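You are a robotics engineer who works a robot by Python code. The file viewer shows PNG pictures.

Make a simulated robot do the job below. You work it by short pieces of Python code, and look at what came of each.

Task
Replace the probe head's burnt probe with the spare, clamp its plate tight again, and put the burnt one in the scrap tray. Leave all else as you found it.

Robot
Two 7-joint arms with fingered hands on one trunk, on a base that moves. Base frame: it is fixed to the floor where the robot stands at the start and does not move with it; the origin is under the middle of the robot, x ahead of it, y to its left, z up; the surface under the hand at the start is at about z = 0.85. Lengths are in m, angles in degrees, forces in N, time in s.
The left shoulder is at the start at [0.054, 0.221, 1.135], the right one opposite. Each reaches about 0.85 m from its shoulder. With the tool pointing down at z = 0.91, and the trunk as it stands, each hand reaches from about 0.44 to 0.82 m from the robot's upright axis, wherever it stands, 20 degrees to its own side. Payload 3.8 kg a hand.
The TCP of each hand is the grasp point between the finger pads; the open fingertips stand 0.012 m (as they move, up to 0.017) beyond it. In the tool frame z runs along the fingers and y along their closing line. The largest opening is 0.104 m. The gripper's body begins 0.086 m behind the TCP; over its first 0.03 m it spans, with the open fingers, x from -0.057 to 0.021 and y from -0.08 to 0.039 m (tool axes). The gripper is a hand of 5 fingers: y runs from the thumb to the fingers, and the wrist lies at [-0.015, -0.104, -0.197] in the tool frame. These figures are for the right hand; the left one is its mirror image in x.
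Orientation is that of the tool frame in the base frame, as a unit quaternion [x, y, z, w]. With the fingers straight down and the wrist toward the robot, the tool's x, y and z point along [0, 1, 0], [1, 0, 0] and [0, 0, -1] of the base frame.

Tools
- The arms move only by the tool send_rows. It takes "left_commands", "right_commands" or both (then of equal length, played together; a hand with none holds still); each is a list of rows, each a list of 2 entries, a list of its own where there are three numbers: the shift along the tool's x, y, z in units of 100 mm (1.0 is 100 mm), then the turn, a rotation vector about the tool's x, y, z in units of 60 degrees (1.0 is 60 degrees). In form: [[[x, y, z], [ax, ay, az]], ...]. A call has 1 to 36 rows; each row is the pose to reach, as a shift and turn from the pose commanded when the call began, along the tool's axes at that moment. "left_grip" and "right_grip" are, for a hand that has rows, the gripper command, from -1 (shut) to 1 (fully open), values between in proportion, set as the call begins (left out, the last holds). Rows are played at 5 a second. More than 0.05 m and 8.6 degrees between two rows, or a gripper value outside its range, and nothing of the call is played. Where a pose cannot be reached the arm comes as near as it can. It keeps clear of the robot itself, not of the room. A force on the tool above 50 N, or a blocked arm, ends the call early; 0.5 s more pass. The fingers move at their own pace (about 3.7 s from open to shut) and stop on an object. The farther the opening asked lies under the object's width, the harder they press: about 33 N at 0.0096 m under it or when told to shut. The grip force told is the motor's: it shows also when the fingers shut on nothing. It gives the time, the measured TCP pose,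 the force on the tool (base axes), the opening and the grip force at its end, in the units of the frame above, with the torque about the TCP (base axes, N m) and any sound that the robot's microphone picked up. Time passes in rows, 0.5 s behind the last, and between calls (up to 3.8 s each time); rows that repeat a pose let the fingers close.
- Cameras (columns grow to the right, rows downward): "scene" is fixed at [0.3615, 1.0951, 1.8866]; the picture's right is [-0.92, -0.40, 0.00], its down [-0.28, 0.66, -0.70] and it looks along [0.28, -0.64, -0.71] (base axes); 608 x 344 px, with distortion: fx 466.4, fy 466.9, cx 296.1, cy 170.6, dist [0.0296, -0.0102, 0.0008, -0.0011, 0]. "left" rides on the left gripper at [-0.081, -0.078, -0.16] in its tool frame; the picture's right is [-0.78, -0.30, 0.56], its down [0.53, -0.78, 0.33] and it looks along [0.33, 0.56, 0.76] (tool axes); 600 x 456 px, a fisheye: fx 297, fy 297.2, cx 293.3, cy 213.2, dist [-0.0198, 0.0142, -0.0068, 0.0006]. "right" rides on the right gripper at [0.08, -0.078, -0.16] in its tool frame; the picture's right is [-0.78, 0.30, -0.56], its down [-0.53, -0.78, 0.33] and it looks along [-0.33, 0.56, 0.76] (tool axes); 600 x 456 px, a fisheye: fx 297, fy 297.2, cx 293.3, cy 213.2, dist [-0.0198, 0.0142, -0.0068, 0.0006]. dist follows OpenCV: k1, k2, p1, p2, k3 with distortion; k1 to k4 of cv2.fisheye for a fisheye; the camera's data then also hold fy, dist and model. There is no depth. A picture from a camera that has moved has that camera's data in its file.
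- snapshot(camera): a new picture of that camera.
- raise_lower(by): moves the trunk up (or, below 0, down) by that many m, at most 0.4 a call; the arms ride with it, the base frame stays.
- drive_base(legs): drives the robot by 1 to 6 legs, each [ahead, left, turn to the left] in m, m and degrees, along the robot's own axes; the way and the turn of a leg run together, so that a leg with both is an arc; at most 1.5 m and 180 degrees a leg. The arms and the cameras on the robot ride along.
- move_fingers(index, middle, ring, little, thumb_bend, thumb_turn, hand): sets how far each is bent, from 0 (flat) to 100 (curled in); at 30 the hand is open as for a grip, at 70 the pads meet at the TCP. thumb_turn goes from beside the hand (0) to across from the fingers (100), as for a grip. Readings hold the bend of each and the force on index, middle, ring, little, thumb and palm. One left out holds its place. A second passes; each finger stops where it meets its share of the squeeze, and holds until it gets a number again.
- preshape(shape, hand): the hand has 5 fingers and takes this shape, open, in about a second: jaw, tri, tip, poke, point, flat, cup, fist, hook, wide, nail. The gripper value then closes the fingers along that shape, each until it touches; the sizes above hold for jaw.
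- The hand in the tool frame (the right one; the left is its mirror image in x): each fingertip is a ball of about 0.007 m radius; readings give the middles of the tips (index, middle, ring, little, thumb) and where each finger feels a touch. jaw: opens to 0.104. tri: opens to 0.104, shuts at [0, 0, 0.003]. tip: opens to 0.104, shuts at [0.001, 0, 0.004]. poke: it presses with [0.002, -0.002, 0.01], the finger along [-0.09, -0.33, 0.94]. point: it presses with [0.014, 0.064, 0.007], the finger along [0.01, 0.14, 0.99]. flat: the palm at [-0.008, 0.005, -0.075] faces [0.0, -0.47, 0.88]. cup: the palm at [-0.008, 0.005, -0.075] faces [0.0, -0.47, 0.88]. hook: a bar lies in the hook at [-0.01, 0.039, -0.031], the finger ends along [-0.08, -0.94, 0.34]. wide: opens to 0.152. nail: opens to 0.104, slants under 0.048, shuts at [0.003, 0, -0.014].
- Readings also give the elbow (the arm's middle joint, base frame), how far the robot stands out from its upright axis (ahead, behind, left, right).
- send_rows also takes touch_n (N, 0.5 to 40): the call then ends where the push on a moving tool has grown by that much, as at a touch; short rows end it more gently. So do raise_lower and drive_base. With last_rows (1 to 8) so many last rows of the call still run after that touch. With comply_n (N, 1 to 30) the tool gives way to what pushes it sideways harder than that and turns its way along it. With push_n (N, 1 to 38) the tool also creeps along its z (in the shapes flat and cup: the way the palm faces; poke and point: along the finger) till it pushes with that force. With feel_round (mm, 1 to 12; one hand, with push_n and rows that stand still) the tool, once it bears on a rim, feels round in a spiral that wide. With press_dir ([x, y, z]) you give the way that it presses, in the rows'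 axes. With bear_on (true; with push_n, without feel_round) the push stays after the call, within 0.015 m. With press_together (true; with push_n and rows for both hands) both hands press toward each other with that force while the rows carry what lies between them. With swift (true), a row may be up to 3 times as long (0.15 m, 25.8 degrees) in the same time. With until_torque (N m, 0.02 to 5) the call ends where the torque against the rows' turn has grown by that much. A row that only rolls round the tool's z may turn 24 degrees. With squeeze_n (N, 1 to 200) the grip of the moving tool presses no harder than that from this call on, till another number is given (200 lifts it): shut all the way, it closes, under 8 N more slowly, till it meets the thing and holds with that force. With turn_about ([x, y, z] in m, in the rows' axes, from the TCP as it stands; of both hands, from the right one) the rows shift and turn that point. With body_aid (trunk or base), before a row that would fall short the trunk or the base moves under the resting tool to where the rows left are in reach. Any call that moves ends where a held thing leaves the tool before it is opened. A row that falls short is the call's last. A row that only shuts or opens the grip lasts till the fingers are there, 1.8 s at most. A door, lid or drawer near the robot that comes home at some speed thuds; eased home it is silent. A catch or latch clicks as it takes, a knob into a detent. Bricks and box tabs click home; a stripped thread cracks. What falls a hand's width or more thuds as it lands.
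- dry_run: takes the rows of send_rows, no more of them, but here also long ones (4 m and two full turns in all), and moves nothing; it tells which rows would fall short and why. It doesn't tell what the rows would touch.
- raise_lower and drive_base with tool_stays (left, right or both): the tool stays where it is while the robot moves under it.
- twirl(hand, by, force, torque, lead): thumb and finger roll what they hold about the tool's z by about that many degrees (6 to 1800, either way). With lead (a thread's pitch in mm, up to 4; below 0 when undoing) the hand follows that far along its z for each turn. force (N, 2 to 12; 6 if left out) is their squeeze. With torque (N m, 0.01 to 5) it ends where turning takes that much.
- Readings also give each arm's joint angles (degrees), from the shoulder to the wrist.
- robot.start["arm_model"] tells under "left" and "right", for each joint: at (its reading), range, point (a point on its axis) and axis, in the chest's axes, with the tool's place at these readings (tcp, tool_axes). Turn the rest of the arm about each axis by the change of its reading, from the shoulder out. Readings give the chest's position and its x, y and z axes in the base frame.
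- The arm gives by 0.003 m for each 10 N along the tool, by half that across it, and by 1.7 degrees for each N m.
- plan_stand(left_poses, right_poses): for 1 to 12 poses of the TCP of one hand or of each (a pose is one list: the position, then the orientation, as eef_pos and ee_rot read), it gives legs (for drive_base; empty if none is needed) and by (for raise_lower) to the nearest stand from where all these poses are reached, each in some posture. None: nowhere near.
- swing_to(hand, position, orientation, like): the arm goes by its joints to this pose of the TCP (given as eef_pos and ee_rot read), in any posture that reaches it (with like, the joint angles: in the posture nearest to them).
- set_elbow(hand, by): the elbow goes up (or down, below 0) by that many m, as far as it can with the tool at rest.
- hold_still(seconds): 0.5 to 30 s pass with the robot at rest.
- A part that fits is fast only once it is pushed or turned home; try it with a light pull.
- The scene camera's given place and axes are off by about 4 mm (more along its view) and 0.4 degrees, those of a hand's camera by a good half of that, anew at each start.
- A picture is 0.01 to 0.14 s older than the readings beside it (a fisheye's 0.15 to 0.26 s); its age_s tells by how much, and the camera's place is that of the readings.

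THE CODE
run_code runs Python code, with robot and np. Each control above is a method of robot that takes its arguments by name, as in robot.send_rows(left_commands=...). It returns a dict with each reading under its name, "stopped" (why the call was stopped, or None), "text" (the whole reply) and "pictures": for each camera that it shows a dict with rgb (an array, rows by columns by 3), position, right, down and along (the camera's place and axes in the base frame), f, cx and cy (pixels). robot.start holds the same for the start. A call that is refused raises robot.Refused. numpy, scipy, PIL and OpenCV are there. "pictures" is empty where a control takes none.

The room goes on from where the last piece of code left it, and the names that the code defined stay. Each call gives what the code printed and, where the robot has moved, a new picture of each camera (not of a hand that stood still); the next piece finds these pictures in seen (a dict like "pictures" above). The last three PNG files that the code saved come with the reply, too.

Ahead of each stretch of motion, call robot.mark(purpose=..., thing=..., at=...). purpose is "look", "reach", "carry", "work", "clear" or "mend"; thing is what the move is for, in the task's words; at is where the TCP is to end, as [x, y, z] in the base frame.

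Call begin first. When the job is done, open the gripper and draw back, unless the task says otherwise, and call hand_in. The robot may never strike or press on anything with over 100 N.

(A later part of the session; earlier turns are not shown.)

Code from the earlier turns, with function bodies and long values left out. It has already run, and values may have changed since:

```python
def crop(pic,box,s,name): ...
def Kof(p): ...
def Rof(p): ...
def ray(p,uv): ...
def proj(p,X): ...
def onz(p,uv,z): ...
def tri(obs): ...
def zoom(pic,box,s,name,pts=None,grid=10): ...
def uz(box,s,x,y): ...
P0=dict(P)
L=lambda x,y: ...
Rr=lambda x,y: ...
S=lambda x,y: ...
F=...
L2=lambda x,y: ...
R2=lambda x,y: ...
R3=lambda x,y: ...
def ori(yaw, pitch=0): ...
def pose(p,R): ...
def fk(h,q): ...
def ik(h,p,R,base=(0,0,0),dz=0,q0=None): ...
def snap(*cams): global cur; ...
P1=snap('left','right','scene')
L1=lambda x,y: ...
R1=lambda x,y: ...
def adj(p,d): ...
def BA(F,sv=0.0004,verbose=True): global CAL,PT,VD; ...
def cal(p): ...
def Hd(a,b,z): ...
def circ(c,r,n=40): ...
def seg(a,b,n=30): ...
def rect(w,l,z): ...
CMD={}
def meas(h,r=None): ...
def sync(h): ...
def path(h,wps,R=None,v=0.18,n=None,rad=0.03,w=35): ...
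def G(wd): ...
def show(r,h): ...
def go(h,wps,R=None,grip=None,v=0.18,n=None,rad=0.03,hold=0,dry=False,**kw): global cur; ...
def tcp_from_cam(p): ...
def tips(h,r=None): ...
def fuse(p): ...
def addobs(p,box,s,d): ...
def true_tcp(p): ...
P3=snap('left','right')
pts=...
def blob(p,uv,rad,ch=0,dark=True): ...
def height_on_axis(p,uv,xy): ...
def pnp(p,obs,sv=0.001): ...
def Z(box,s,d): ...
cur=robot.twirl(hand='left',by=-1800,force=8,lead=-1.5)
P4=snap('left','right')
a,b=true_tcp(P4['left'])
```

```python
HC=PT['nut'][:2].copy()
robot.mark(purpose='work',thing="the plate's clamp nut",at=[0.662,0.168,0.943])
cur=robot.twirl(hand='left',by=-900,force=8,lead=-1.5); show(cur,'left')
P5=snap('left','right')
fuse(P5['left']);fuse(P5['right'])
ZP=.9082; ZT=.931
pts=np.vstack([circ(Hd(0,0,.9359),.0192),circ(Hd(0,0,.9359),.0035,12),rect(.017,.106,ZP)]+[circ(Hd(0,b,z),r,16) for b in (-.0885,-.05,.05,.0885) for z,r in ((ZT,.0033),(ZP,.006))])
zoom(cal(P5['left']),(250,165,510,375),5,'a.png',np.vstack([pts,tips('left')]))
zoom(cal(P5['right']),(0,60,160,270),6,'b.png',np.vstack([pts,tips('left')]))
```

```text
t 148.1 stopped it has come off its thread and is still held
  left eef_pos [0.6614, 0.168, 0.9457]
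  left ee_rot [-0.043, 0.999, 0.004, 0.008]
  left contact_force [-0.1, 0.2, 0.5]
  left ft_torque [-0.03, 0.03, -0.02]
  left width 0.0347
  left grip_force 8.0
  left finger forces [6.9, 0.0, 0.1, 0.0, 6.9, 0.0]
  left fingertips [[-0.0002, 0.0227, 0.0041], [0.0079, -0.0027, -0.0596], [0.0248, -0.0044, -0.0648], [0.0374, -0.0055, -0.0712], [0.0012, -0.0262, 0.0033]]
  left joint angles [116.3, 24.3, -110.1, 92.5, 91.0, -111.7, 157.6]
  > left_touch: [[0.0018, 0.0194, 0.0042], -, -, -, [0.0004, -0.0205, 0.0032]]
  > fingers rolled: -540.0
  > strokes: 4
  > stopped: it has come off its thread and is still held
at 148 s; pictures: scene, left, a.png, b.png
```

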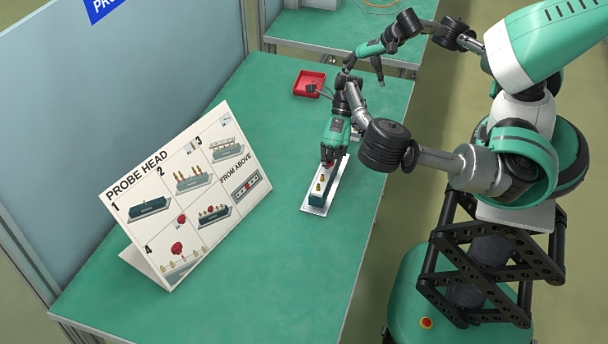

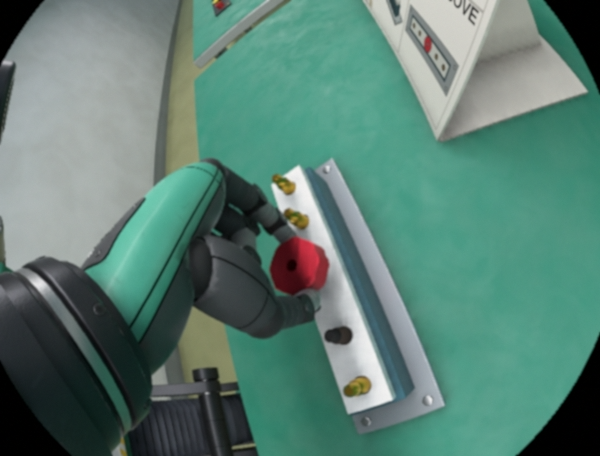

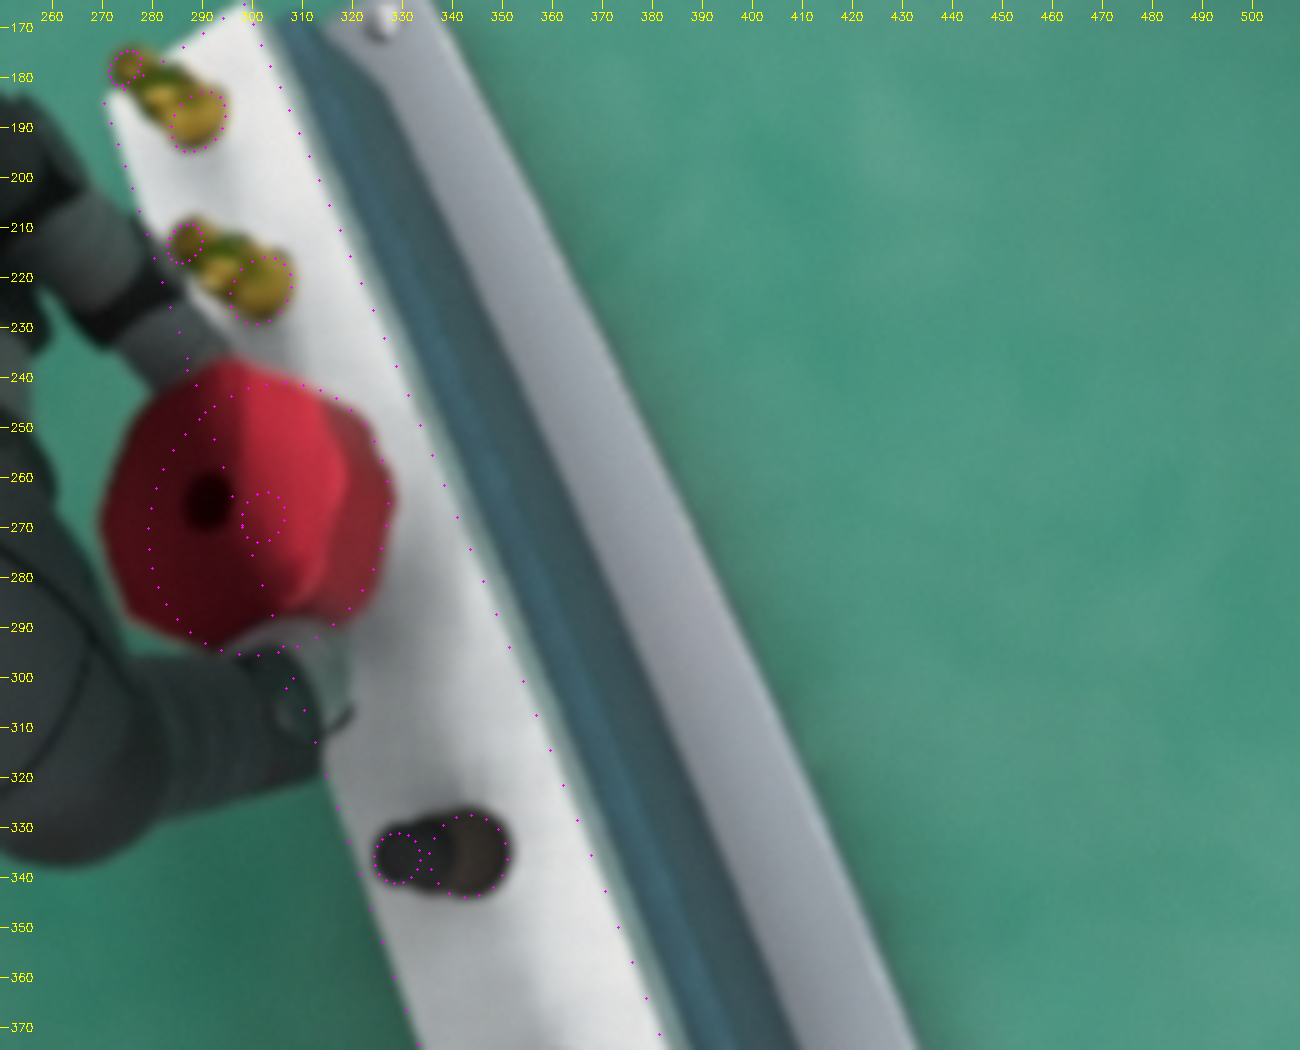

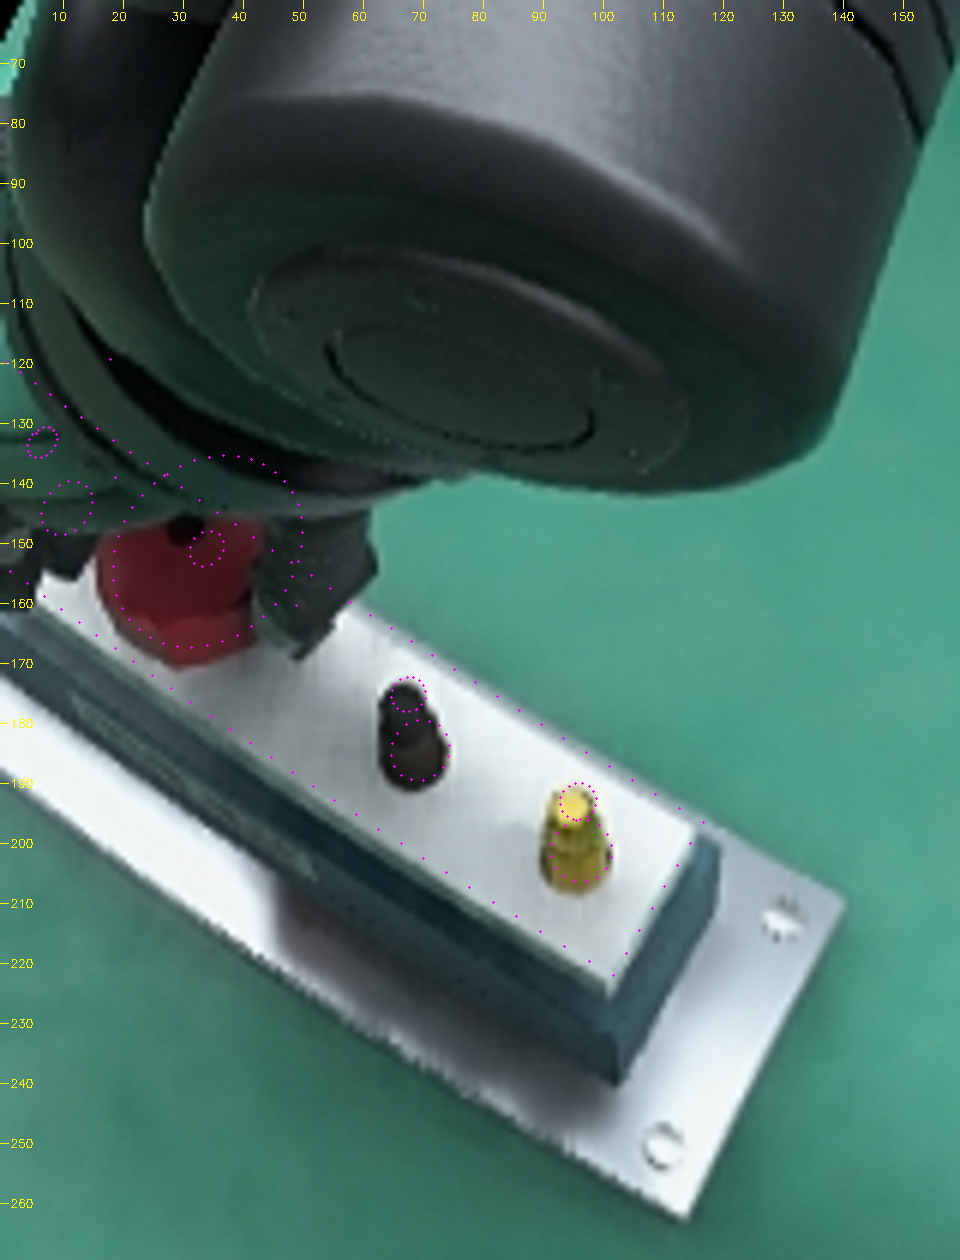

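```python
a,b=pnp(P5['left'],Z((250,165),5,{'p1':(130,65),'p2':(191,237),'p3':(398,852)}))
print(height_on_axis(cal(P5['left']),np.array(uz((250,165),5,208,502)),HC))
CMD['left']=(a,b)
NUT=np.array([0.615,0.36])
robot.mark(purpose='carry',thing="the plate's clamp nut",at=[0.615,0.36,0.876])
wp=[np.r_[a[:2],0.992],np.r_[NUT,0.985],np.r_[NUT,0.888]]
go('left',[np.r_[a[:2],0.972]],n=4)
go('left',[np.r_[a[:2]+[-.005,.02],0.985],np.r_[NUT,0.975],np.r_[NUT,0.887]],ori(4),rad=0.05)
P6=snap('left','right')
fuse(P6['left']);fuse(P6['right'])
zoom(cal(P6['left']),(250,165,510,375),5,'a.png',tips('left'))
zoom(cal(P6['right']),(0,110,130,240),8,'b.png')
```

```text
pnp [-0.0004  0.0008 -0.0005  0.0002  0.0002  0.0002] [ 0.3 -0.2 -0.7  0.3  0.3 -0. ]
tcp [0.6625 0.1676 0.9459] [-0.3721 -1.2375 94.8719]
(np.float64(0.9493389339114371), array([ 0.9316, -2.3674]))
t 149.4 stopped None
  left eef_pos [0.6614, 0.1696, 0.9727]
  left ee_rot [-0.043, 0.999, 0.003, 0.009]
  left contact_force [0.1, -0.3, -0.7]
  left ft_torque [0.04, -0.01, 0.01]
  left width 0.029
  left grip_force 33.2
  left finger forces [29.9, 0.0, 0.0, 0.0, 29.8, 0.1]
  left fingertips [[-0.0002, 0.0227, 0.0041], [0.0079, -0.001, -0.0576], [0.0248, -0.0044, -0.0648], [0.0374, -0.0055, -0.0712], [0.0012, -0.024, 0.0022]]
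  left joint angles [124.2, 22.8, -115.4, 92.4, 97.4, -109.3, 155.9]
  > left_touch: [[-0.0004, 0.0194, 0.0038], -, -, -, [0.0002, -0.0193, 0.0033]]
  > left joints allow a turn about the tool's z of: [310.0, -40.0]
  cmd [0.6625 0.1676 0.972 ] err [-0.0011  0.002   0.0007] [-0.2001 -0.0276  0.0521]
t 153.2 stopped None
  left eef_pos [0.6137, 0.3609, 0.8862]
  left ee_rot [0.681, 0.733, 0.003, 0.001]
  left contact_force [0.1, -0.1, -0.4]
  left ft_torque [-0.01, 0.0, -0.02]
  left width 0.0284
  left grip_force 32.8
  left finger forces [29.2, 0.0, 0.0, 0.0, 29.2, 0.0]
  left fingertips [[0.0003, 0.0238, 0.0033], [0.0079, -0.001, -0.0576], [0.0248, -0.0044, -0.0648], [0.0374, -0.0055, -0.0712], [0.0029, -0.0227, 0.0019]]
  left joint angles [127.4, 94.2, -127.5, 128.8, 55.3, -57.3, 49.3]
  > left_touch: [[-0.0001, 0.0204, 0.0035], -, -, -, [0.0011, -0.0183, 0.0018]]
  > left joints allow a turn about the tool's z of: [210.0, -120.0]
  cmd [0.615 0.36  0.887] err [-0.0013  0.0009 -0.0008] [ 0.1732 -0.3181  0.2122]
at 153 s; pictures: scene, left, a.png, b.png
```

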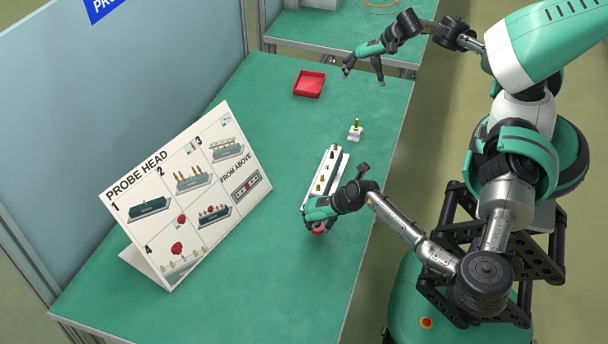

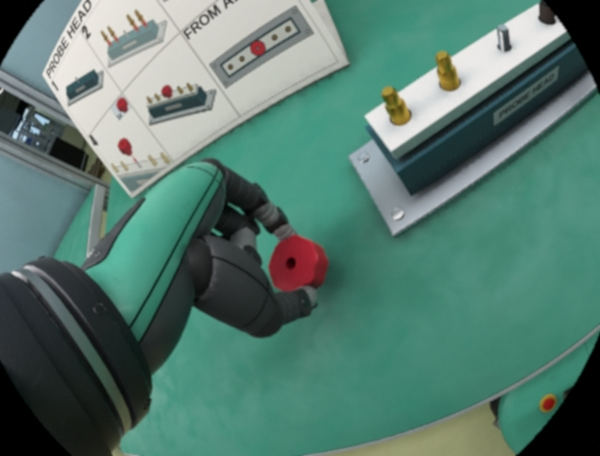

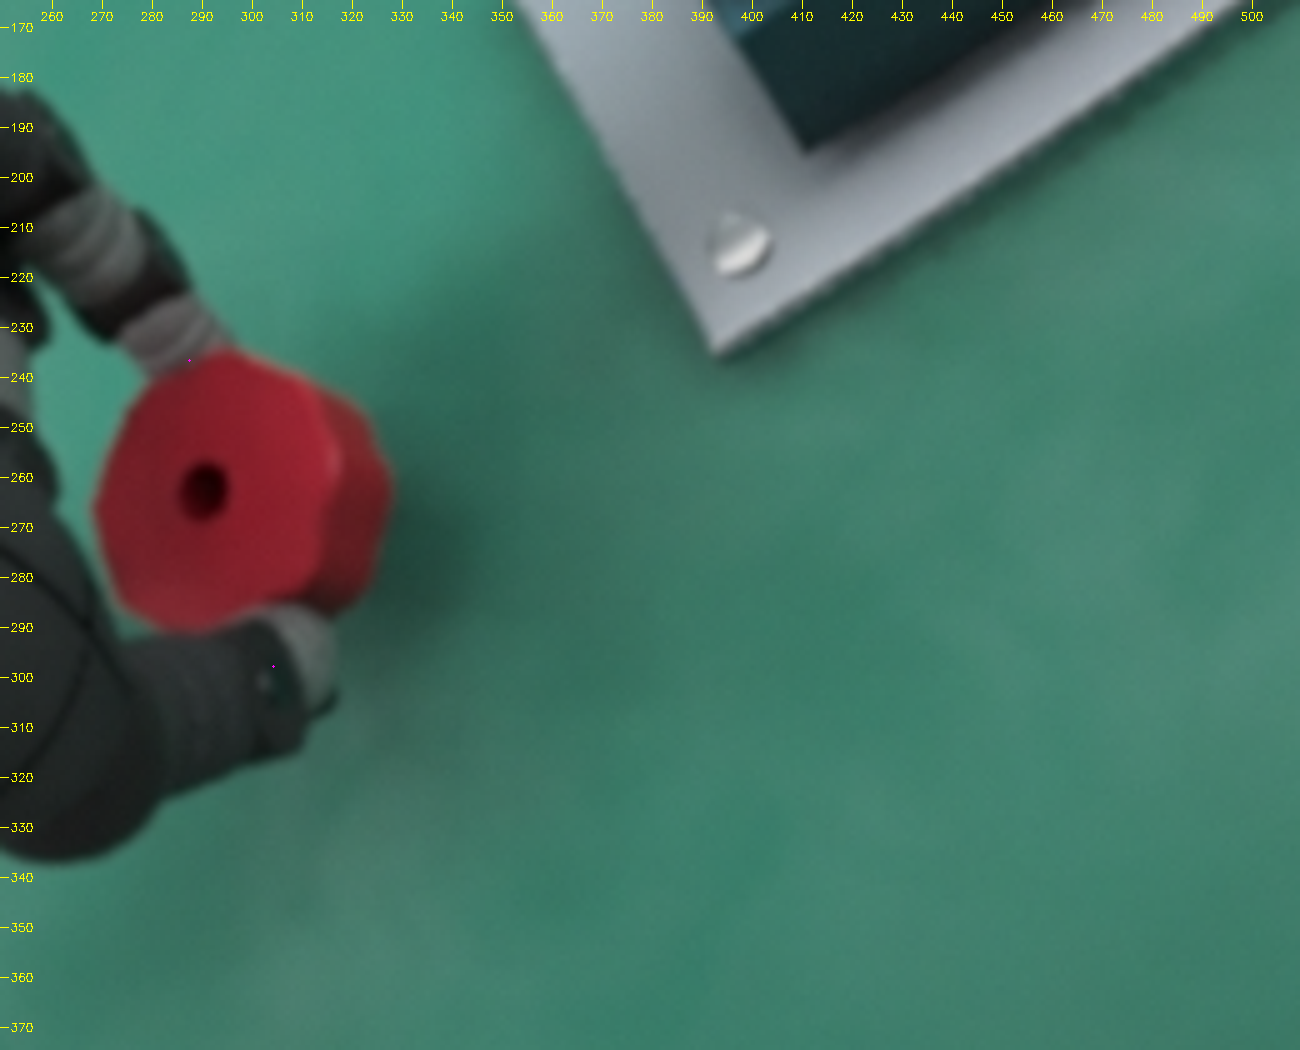

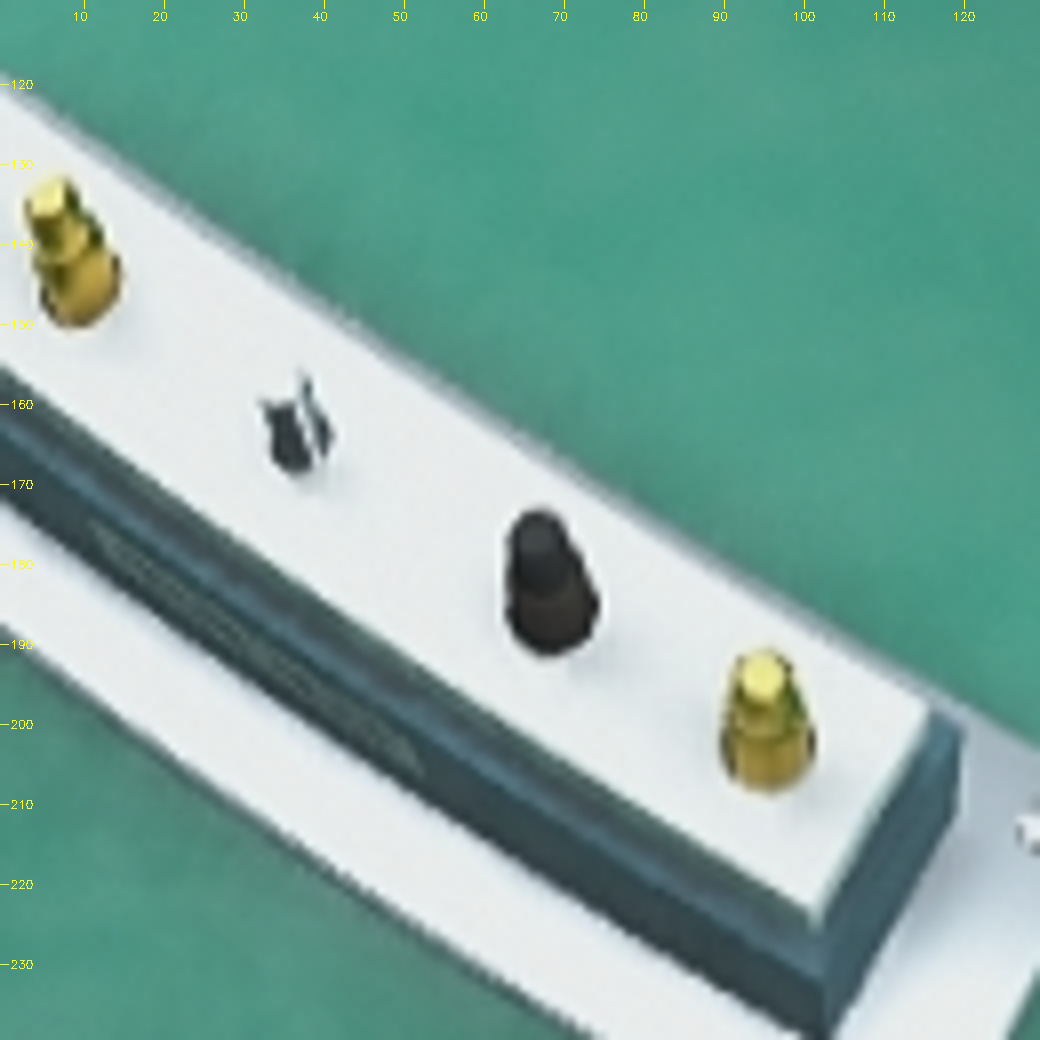

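```python
go('left',[np.r_[NUT,0.870]],n=7,touch_n=2.0,squeeze_n=12)
zoom(P6['left'],(340,0,580,240),5,'a.png')
```

```text
t 155.1 stopped stopped in row 7 (left hand): the force on the tool changed by as much as was asked; the commanded pose now lies on the row's line, as far along as the tool got
  left eef_pos [0.6151, 0.3617, 0.8752]
  left ee_rot [0.68, 0.733, 0.0, 0.002]
  left contact_force [-0.2, -0.5, 1.9]
  left ft_torque [-0.01, 0.03, 0.01]
  left width 0.0329
  left grip_force 12.3
  left finger forces [12.1, 0.0, 0.0, 0.1, 11.8, 0.1]
  left fingertips [[-0.0011, 0.022, 0.0043], [0.0083, -0.0017, -0.0582], [0.0248, -0.0044, -0.0648], [0.0374, -0.0055, -0.0712], [-0.0001, -0.0264, 0.0028]]
  left joint angles [125.8, 93.7, -128.2, 128.1, 53.6, -55.2, 50.5]
  > left_touch: [[0.0005, 0.0178, 0.0041], -, -, -, [-0.0015, -0.0206, 0.0027]]
  > left joints allow a turn about the tool's z of: [210.0, -130.0]
  > stopped in row 7 (left hand): the force on the tool changed by as much as was asked; the commanded pose now lies on the row's line, as far along as the tool got
  cmd [0.6151 0.3617 0.8752] err [0. 0. 0.] [0. 0. 0.]
at 155 s; pictures: scene, left, a.png
```

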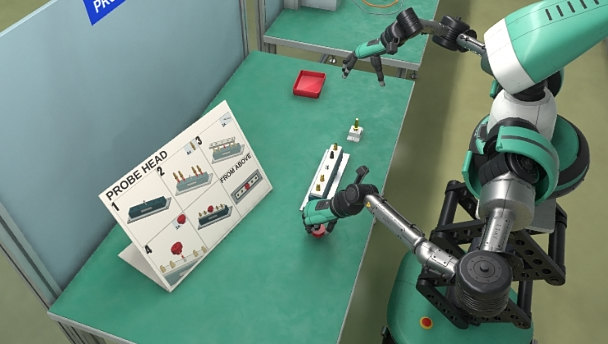

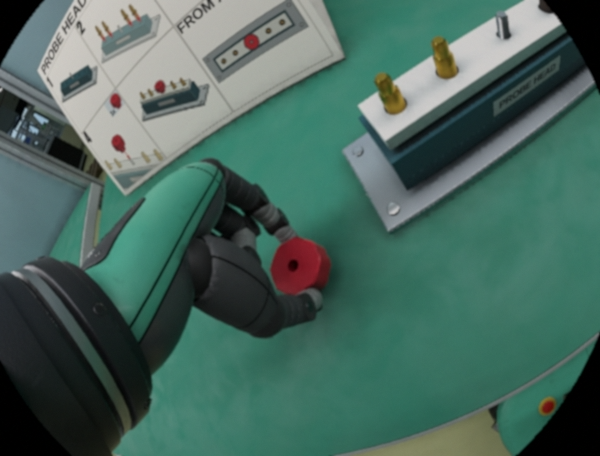

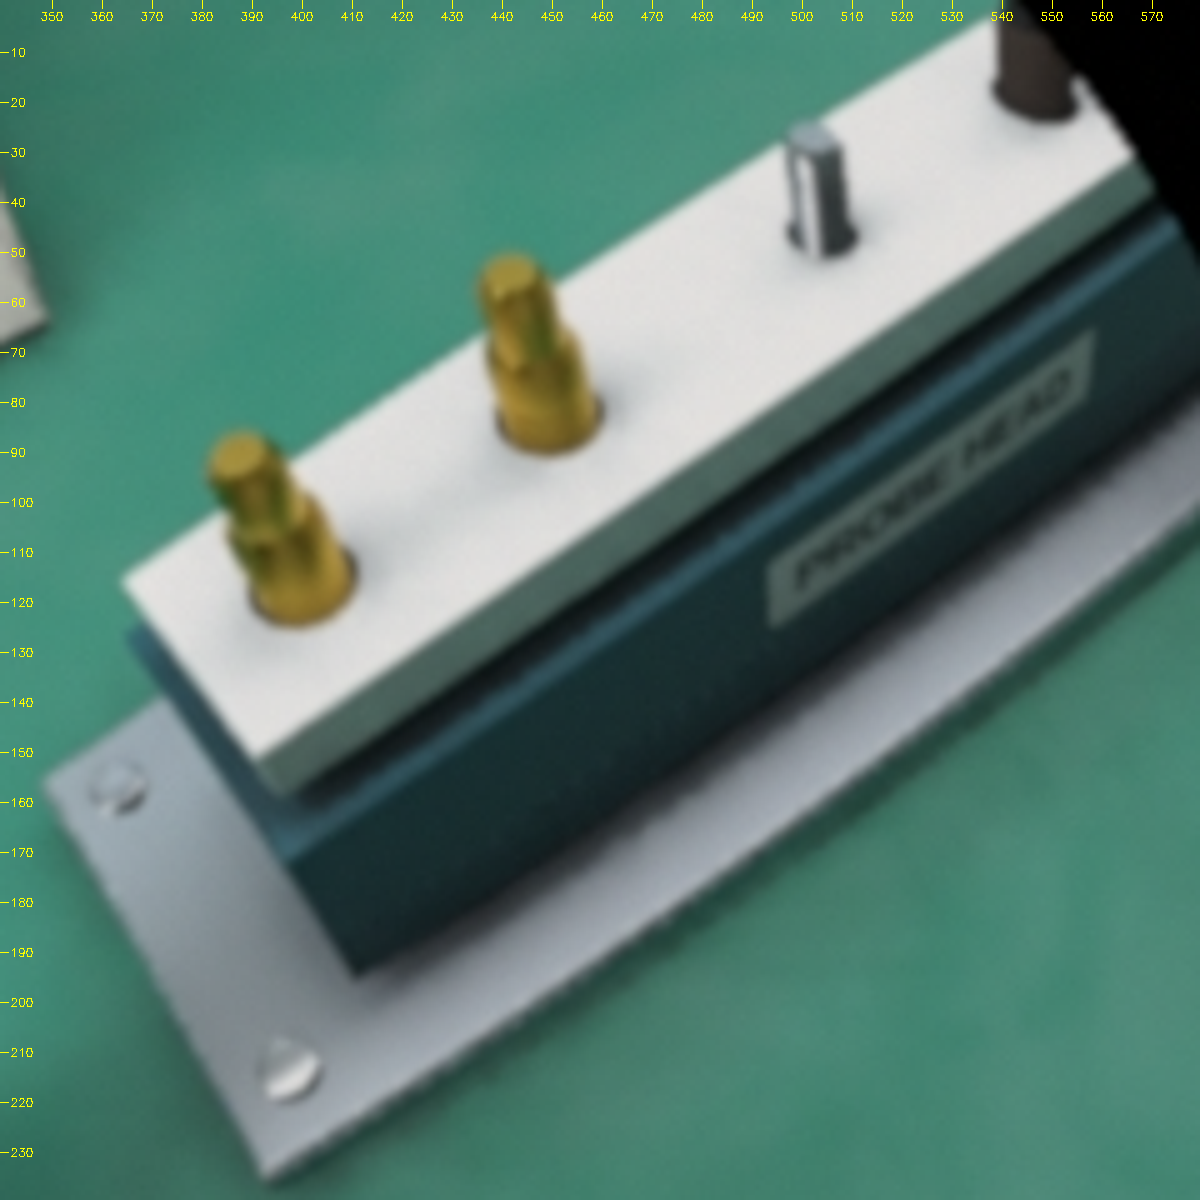

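```python
P7=snap('left')
robot.mark(purpose='clear',thing="the plate's clamp nut",at=[0.615,0.361,0.875])
p0=CMD['left'][0]; NUTTCP=p0.copy()
cur=robot.send_rows(left_commands=[[[0,0,0],[0,0,0]]],left_grip=G(0.056)); show(cur,'left')
P7b=snap('left')
robot.mark(purpose='reach',thing="the probe head's plate",at=[0.663,0.168,0.9075])
go('left',[p0+[0,0,0.085],Hd(0.0012,0,0.965),Hd(0.0012,0,0.928)],ori(4),rad=0.04)
P8=snap('left','right','scene')
fuse(P8['left']);fuse(P8['right'])
pts=np.vstack([rect(.017,.106,ZP)]+[circ(Hd(0,b,z),r,16) for b in (-.0885,-.05,.05,.0885) for z,r in ((ZT,.0033),(ZP,.006))])
zoom(cal(P8['left']),(230,155,510,385),5,'a.png',np.vstack([pts,tips('left')]))
zoom(P7b['left'],(250,0,530,330),4,'b.png')
```

```text
t 156.8 stopped None
  left eef_pos [0.6152, 0.3619, 0.8747]
  left ee_rot [0.68, 0.733, -0.001, 0.003]
  left contact_force [0.2, -0.5, 0.8]
  left ft_torque [0.03, -0.01, -0.03]
  left width 0.0559
  left grip_force 0.2
  left finger forces [0.0, 0.0, 0.1, 0.0, 0.1, 0.0]
  left fingertips [[-0.0004, 0.0344, 0.0025], [0.0092, -0.0039, -0.0471], [0.0245, -0.0071, -0.0567], [0.0364, -0.008, -0.0626], [-0.0004, -0.036, 0.0032]]
  left joint angles [125.7, 93.7, -128.3, 128.1, 53.6, -55.2, 50.6]
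  > left joints allow a turn about the tool's z of: [210.0, -130.0]
t 159.2 stopped None
  left eef_pos [0.6613, 0.1684, 0.926]
  left ee_rot [0.683, 0.73, -0.002, -0.003]
  left contact_force [0.6, -0.6, 0.3]
  left ft_torque [-0.03, 0.0, -0.01]
  left width 0.0559
  left grip_force 0.1
  left finger forces [0.0, 0.0, 0.1, 0.1, 0.0, 0.0]
  left fingertips [[-0.0004, 0.0344, 0.0025], [0.0092, -0.0039, -0.0471], [0.0245, -0.0071, -0.0567], [0.0364, -0.008, -0.0626], [-0.0004, -0.036, 0.0032]]
  left joint angles [119.5, 52.9, -114.2, 123.1, 59.1, -68.3, 82.1]
  > left joints allow a turn about the tool's z of: [220.0, -110.0]
  cmd [0.6636 0.1679 0.928 ] err [-0.0023  0.0005 -0.002 ] [ 0.0669  0.4078 -0.1898]
at 159 s; pictures: scene, left, a.png, b.png
```

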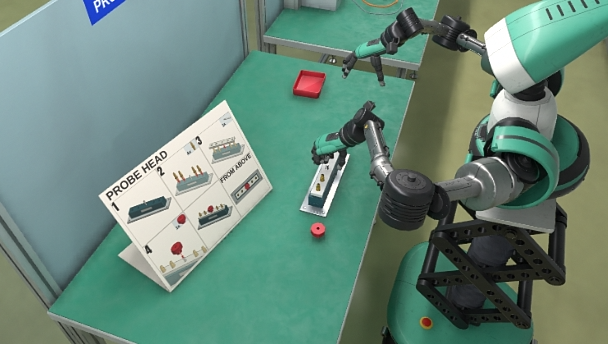

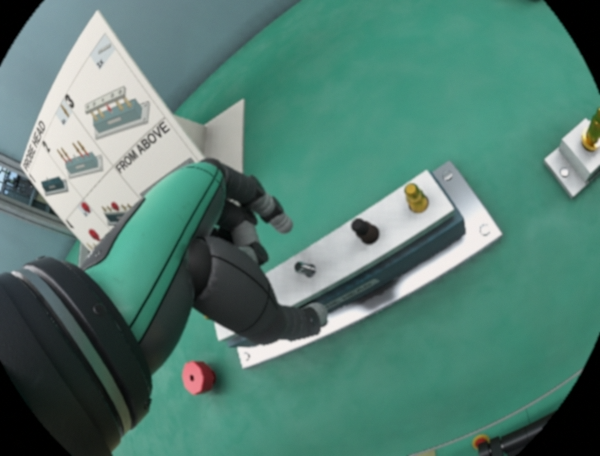

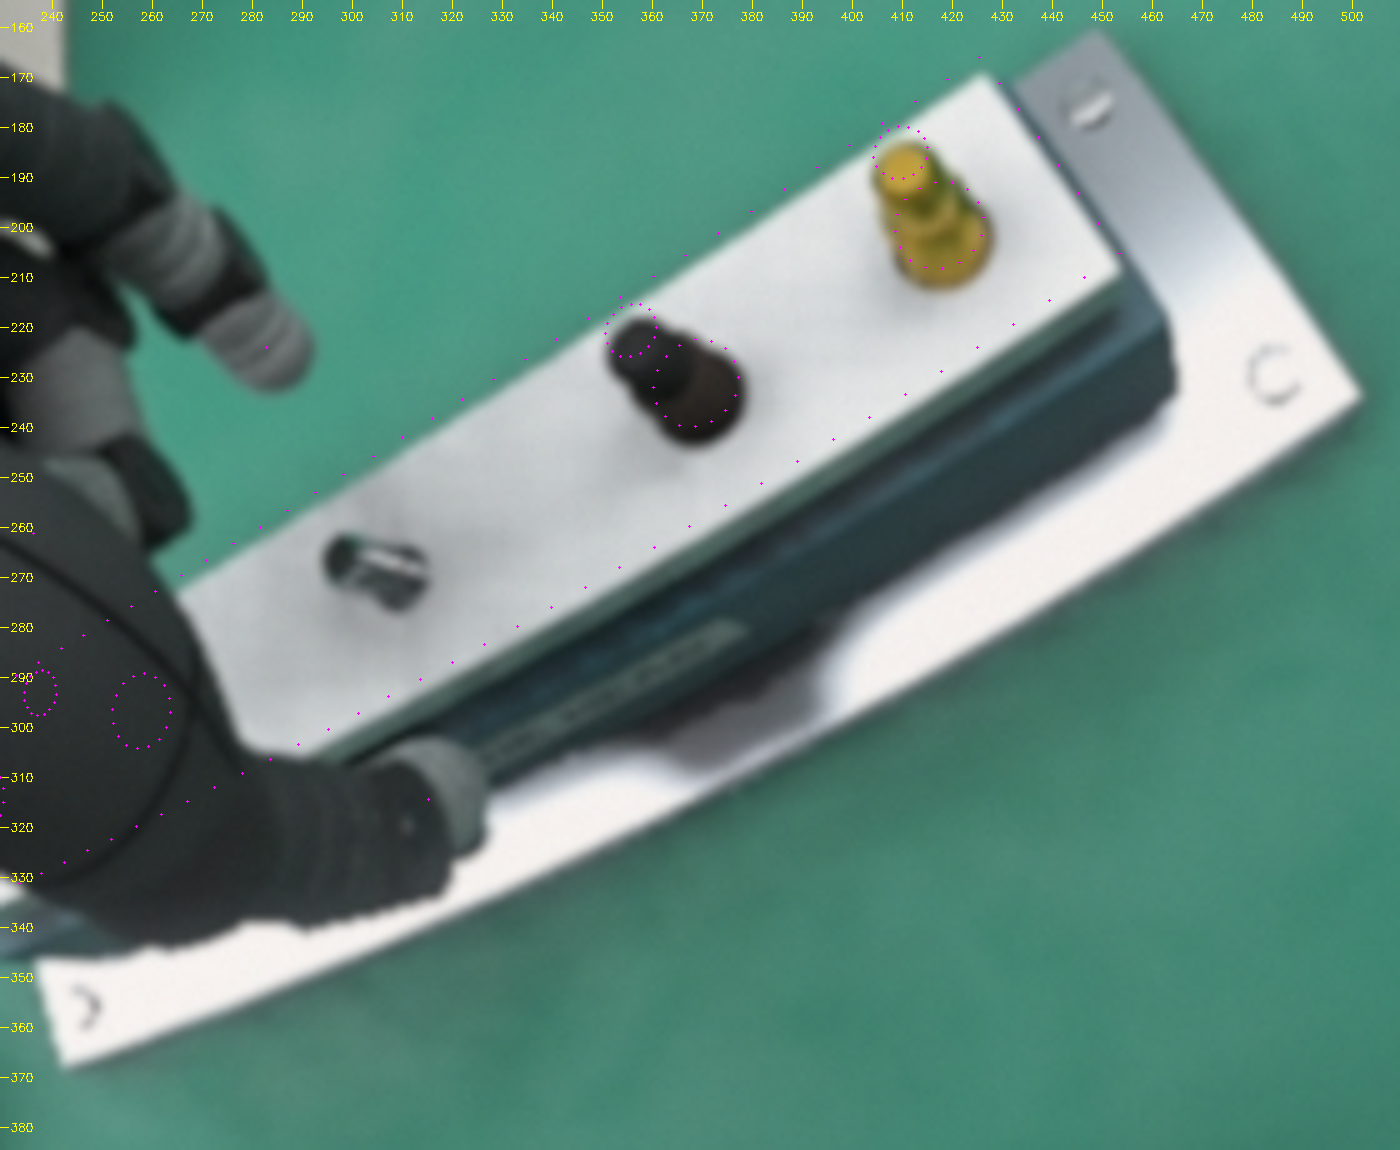

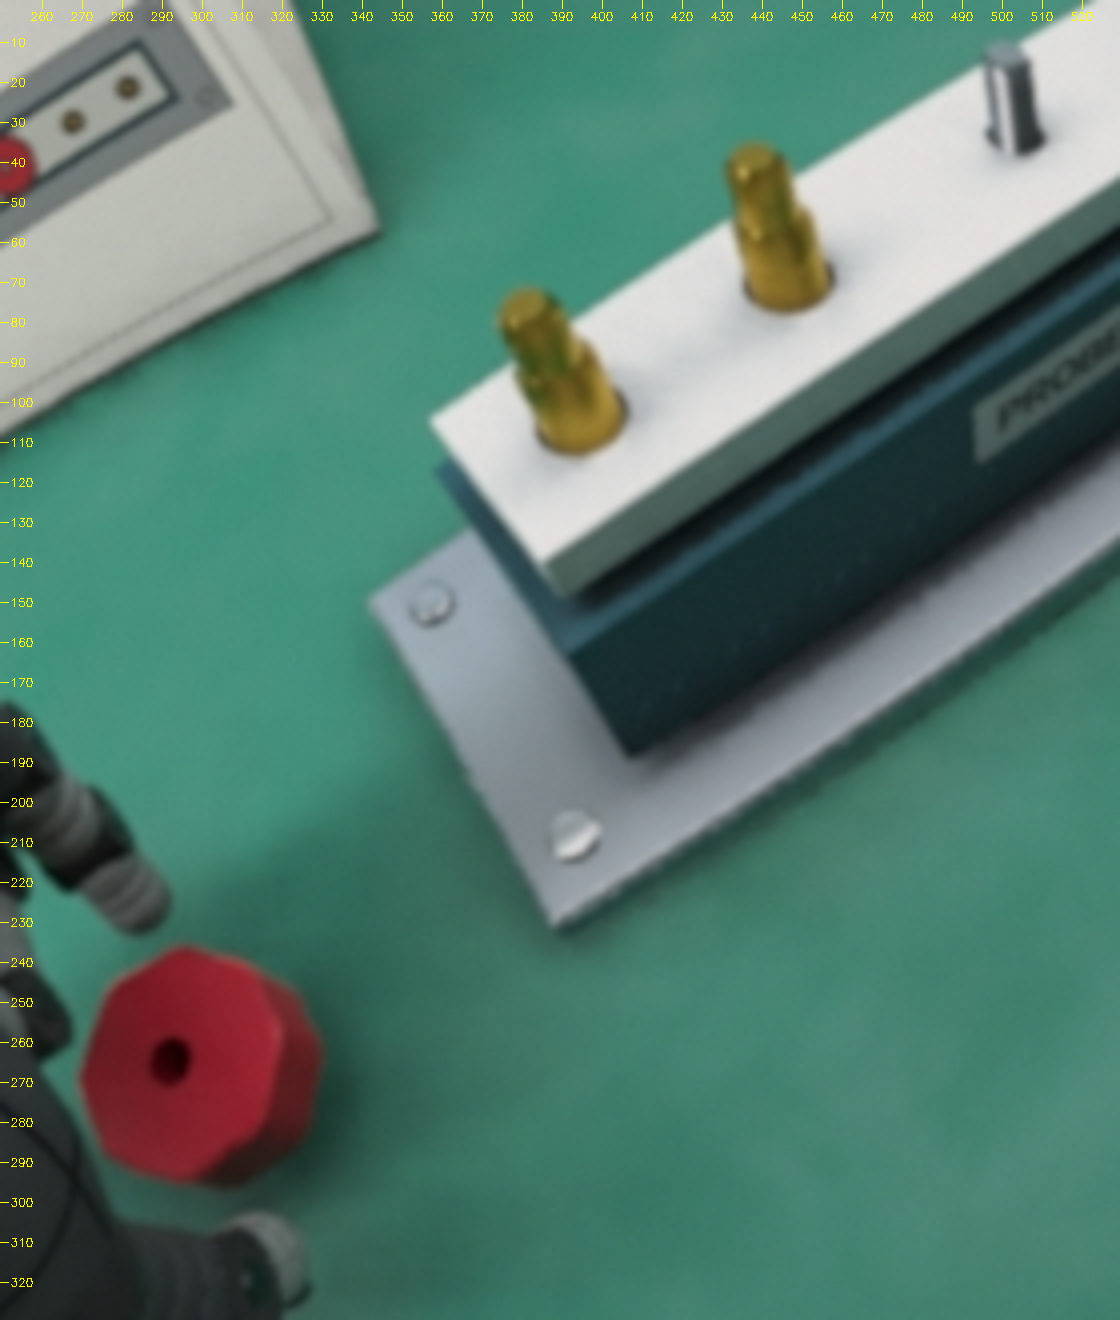

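```python
addobs(P6['left'],(340,0),5,{'p1':(239,456),'p2':(510,274),'stud':(813,137),'plNL':(256,758),'plFL':(121,581),'plNLb':(281,797),'bNL':(266,1178),'bFL':(42,785),'sNL':(287,1067),'blkNLtop':(290,866),'blkNLbot':(356,979)})
addobs(P7b['left'],(250,0),4,{'p1':(526,308),'p2':(753,160),'stud':(1003,53),'plNL':(540,564),'plFL':(428,421),'plNLb':(563,598),'bNL':(554,925),'bFL':(367,603),'sNL':(574,834),'blkNLtop':(572,657),'blkNLbot':(631,759),'nutT':(171,1061)})
addobs(P8['left'],(230,155),5,{'p3':(634,346),'p4':(903,170),'stud':(342,560),'plNR':(1121,270),'plFR':(985,72),'bNR':(1364,395),'sNR':(1273,373),'bFR':(1099,28),'bNL':(62,1070)})
F['nutT'].append((P8['left'],blob(P8['left'],(192,378),6)))
F['nutT'].append((P8['scene'],blob(P8['scene'],(318,228.5),3)))
F['stud'].append((P1['left'],np.array(uz((370,150),5,677,483))))
BA(F,sv=0.0007)
a,b=true_tcp(P8['left']); print('tcp',a,np.degrees((b*ori(4).inv()).as_rotvec()))
print(height_on_axis(cal(P6['left']),np.array(uz((340,0),5,281,797)),PT['plNL'][:2]))
```

```text
Traceback (most recent call last):
  File "code23", line 6, in <module>
    F['nutT'].append((P8['scene'],blob(P8['scene'],(318,228.5),3)))
                                  ~~~~^^^^^^^^^^^^^^^^^^^^^^^^^^^
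  File "code15", line 6, in blob
    lo,hi=np.percentile(I[m],5),np.percentile(I[m],70); w=np.clip((lo+(hi-lo)*.75-I)/((hi-lo)*.5),0,1)*m
                        ~^^^
IndexError: boolean index did not match indexed array along axis 0; size of axis is 344 but size of corresponding boolean axis is 456
at 159 s; pictures: none, as the robot has not moved
```

```python
def blob(p,uv,rad,ch=0,dark=True):
    u,v=uv; I=p['rgb'][...,ch].astype(float); I=I if dark else -I; yy,xx=np.mgrid[:I.shape[0],:I.shape[1]]
    for _ in range(3):
        m=np.hypot(xx-u,yy-v)<rad
        lo,hi=np.percentile(I[m],5),np.percentile(I[m],70); w=np.clip((lo+(hi-lo)*.75-I)/((hi-lo)*.5),0,1)*m
        u,v=(w*xx).sum()/w.sum(),(w*yy).sum()/w.sum()
    return np.array([u,v])
F['nutT'].append((P0['scene'],blob(P8['scene'],(318,228.5),3))); print([o[1] for o in F['nutT']])
F['stud'].append((P1['left'],np.array(uz((370,150),5,677,483))))
BA(F,sv=0.0007)
a,b=true_tcp(P8['left']); print('tcp',a,np.degrees((b*ori(4).inv()).as_rotvec()))
print(height_on_axis(cal(P6['left']),np.array(uz((340,0),5,281,797)),PT['plNL'][:2]))
```

```text
[array([292.25, 264.75]), array([191.4869, 377.5126]), array([317.5633, 227.8925])]
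rms 0.7344347652987478
[[ 0.0026  0.0011 -0.0015  0.0036 -0.0039  0.001 ]
 [-0.0005 -0.0036  0.0013  0.0015  0.0008 -0.0042]
 [ 0.0023  0.      0.0007  0.0003  0.0012 -0.0032]]
[[ 0.0004  0.0002  0.0006  0.0004 -0.0002  0.0006]
 [ 0.0002  0.0002  0.0004  0.0002 -0.0004 -0.0001]
 [-0.0001  0.0005 -0.001   0.0003  0.0001 -0.0009]
 [ 0.0001  0.0004 -0.0004  0.0003  0.0003 -0.0002]
 [-0.0008  0.0003 -0.0012  0.0006 -0.0005  0.001 ]
 [ 0.0004 -0.0003  0.0004 -0.0006  0.0001 -0.0001]
 [ 0.0001 -0.0003  0.0005 -0.0002  0.0006 -0.0005]
 [ 0.0009  0.0002  0.0002 -0.0004 -0.0004 -0.0003]
 [-0.0003  0.0001  0.0008  0.      0.0003  0.0001]
 [-0.0006 -0.0016 -0.0005 -0.0001 -0.0001  0.0002]]
nut [0.6622 0.168  0.936 ] [0.0005 0.0004 0.0009]
p1 [0.6564 0.2562 0.9307] [0.0005 0.0005 0.0008]
p2 [0.6586 0.2178 0.9314] [0.0005 0.0005 0.0008]
p3 [0.6656 0.118  0.9309] [0.0005 0.0004 0.0008]
p4 [0.6682 0.0798 0.9315] [0.0005 0.0004 0.0008]
plNL [0.6378 0.2725 0.9078] [0.0005 0.0005 0.0009]
plFL [0.6715 0.275  0.9082] [0.0005 0.0005 0.0009]
plNR [0.6524 0.061  0.9085] [0.0005 0.0004 0.0009]
plFR [0.6866 0.0632 0.9081] [0.0005 0.0004 0.0009]
bNL [0.6141 0.2993 0.856 ] [0.0005 0.0005 0.001 ]
bNR [0.6329 0.0308 0.8568] [0.0005 0.0005 0.001 ]
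bFR [0.7105 0.0366 0.8564] [0.0006 0.0005 0.001 ]
bFL [0.6915 0.3047 0.8567] [0.0006 0.0005 0.001 ]
sNL [0.6259 0.2898 0.8577] [0.0006 0.0005 0.0012]
sNR [0.6428 0.0424 0.8579] [0.0005 0.0005 0.001 ]
blkNRtop [0.6481 0.0582 0.8945] [0.0009 0.0006 0.0014]
blkNLtop [0.6329 0.2754 0.8925] [0.0007 0.0005 0.0013]
blkNLbot [0.6328 0.2755 0.8577] [0.0007 0.0005 0.0014]
blkNRbot [0.6489 0.0568 0.8577] [0.0009 0.0006 0.0015]
sp [ 0.649  -0.0737  0.9168] [0.0007 0.0007 0.0011]
hNL [ 0.6299 -0.0575  0.8728] [0.0007 0.0006 0.0013]
hNR [ 0.6325 -0.0935  0.8725] [0.0008 0.0008 0.0015]
hFL [ 0.6656 -0.0541  0.8739] [0.0007 0.0006 0.0012]
hbNL [ 0.6268 -0.0399  0.8535] [0.0007 0.0006 0.0013]
hbNR [ 0.6318 -0.1109  0.8543] [0.0008 0.0008 0.0015]
hbFL [ 0.667  -0.0374  0.8543] [0.0007 0.0006 0.0013]
tFL [ 0.9295 -0.1952  0.8789] [0.0023 0.0015 0.002 ]
tFR [ 0.9517 -0.319   0.8796] [0.0027 0.0023 0.0023]
tNL [ 0.8331 -0.2097  0.8805] [0.0021 0.0016 0.0021]
stud [0.6623 0.1676 0.924 ] [0.0005 0.0005 0.0008]
plNLb [0.6349 0.2723 0.9029] [0.0044 0.0005 0.0063]
nutT [0.6146 0.3617 0.8767] [0.0006 0.0008 0.0011]
tcp [0.6627 0.1672 0.9275] [ 0.0593  0.3514 -0.1265]
(np.float64(0.8984774696127394), array([-0.3171,  0.1828]))
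at 159 s; pictures: none, as the robot has not moved
```

```python
HC=np.array([0.6622,0.1679]); HY=3.9
ux=np.array([np.cos(np.radians(HY)),np.sin(np.radians(HY)),0]); uy=np.array([-ux[1],ux[0],0])
CMD['left']=(a,b)
go('left',[Hd(0.0013,0,0.907)],ori(3.9),grip=G(0.046),n=4)
P9a=snap('left')
Z0=[[0,0,0],[0,0,0]]
cur=robot.send_rows(left_commands=[Z0],left_grip=-1,squeeze_n=15); show(cur,'left')
P9=snap('left','right','scene')
fuse(P9['left']);fuse(P9['right'])
pts=np.vstack([rect(.017,.106,ZP)]+[circ(Hd(0,b,z),r,16) for b in (-.0885,-.05,.05,.0885) for z,r in ((ZT,.0033),(ZP,.006))])
zoom(cal(P9['left']),(190,125,510,385),4,'a.png',np.vstack([pts,tips('left')]))
zoom(cal(P9['right']),(0,110,130,240),8,'b.png')
```

```text
t 160.4 stopped None
  left eef_pos [0.6624, 0.1691, 0.9059]
  left ee_rot [0.683, 0.73, 0.003, 0.0]
  left contact_force [0.7, -0.4, 0.2]
  left ft_torque [0.02, 0.0, 0.01]
  left width 0.0454
  left grip_force 0.1
  left finger forces [0.0, 0.0, 0.0, 0.0, 0.0, 0.1]
  left fingertips [[-0.0004, 0.0284, 0.004], [0.0092, -0.0039, -0.0471], [0.0243, -0.0071, -0.0558], [0.0366, -0.0073, -0.0623], [0.0005, -0.0318, 0.0026]]
  left joint angles [119.1, 52.4, -116.8, 123.3, 55.9, -66.7, 84.4]
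  > left joints allow a turn about the tool's z of: [220.0, -110.0]
  cmd [0.6635 0.168  0.907 ] err [-0.0011  0.0011 -0.0011] [ 0.2513 -0.2347 -0.0898]
t 162.0 stopped None
  left eef_pos [0.6631, 0.1684, 0.9051]
  left ee_rot [0.683, 0.73, 0.003, 0.0]
  left contact_force [-0.4, 0.5, 0.9]
  left ft_torque [-0.03, 0.0, -0.03]
  left width 0.0284
  left grip_force 14.8
  left finger forces [13.6, 0.1, 0.0, 0.0, 14.0, 0.0]
  left fingertips [[0.0003, 0.0197, 0.0038], [0.0083, -0.0036, -0.0532], [0.0251, -0.0078, -0.0615], [0.0363, -0.0079, -0.0671], [0.0003, -0.023, 0.0027]]
  left joint angles [119.0, 52.4, -116.8, 123.2, 55.8, -66.6, 84.4]
  > left_touch: [[-0.0002, 0.0158, 0.0036], -, -, -, [-0.0003, -0.0182, 0.0032]]
  > left joints allow a turn about the tool's z of: [220.0, -110.0]
at 162 s; pictures: scene, left, a.png, b.png
```

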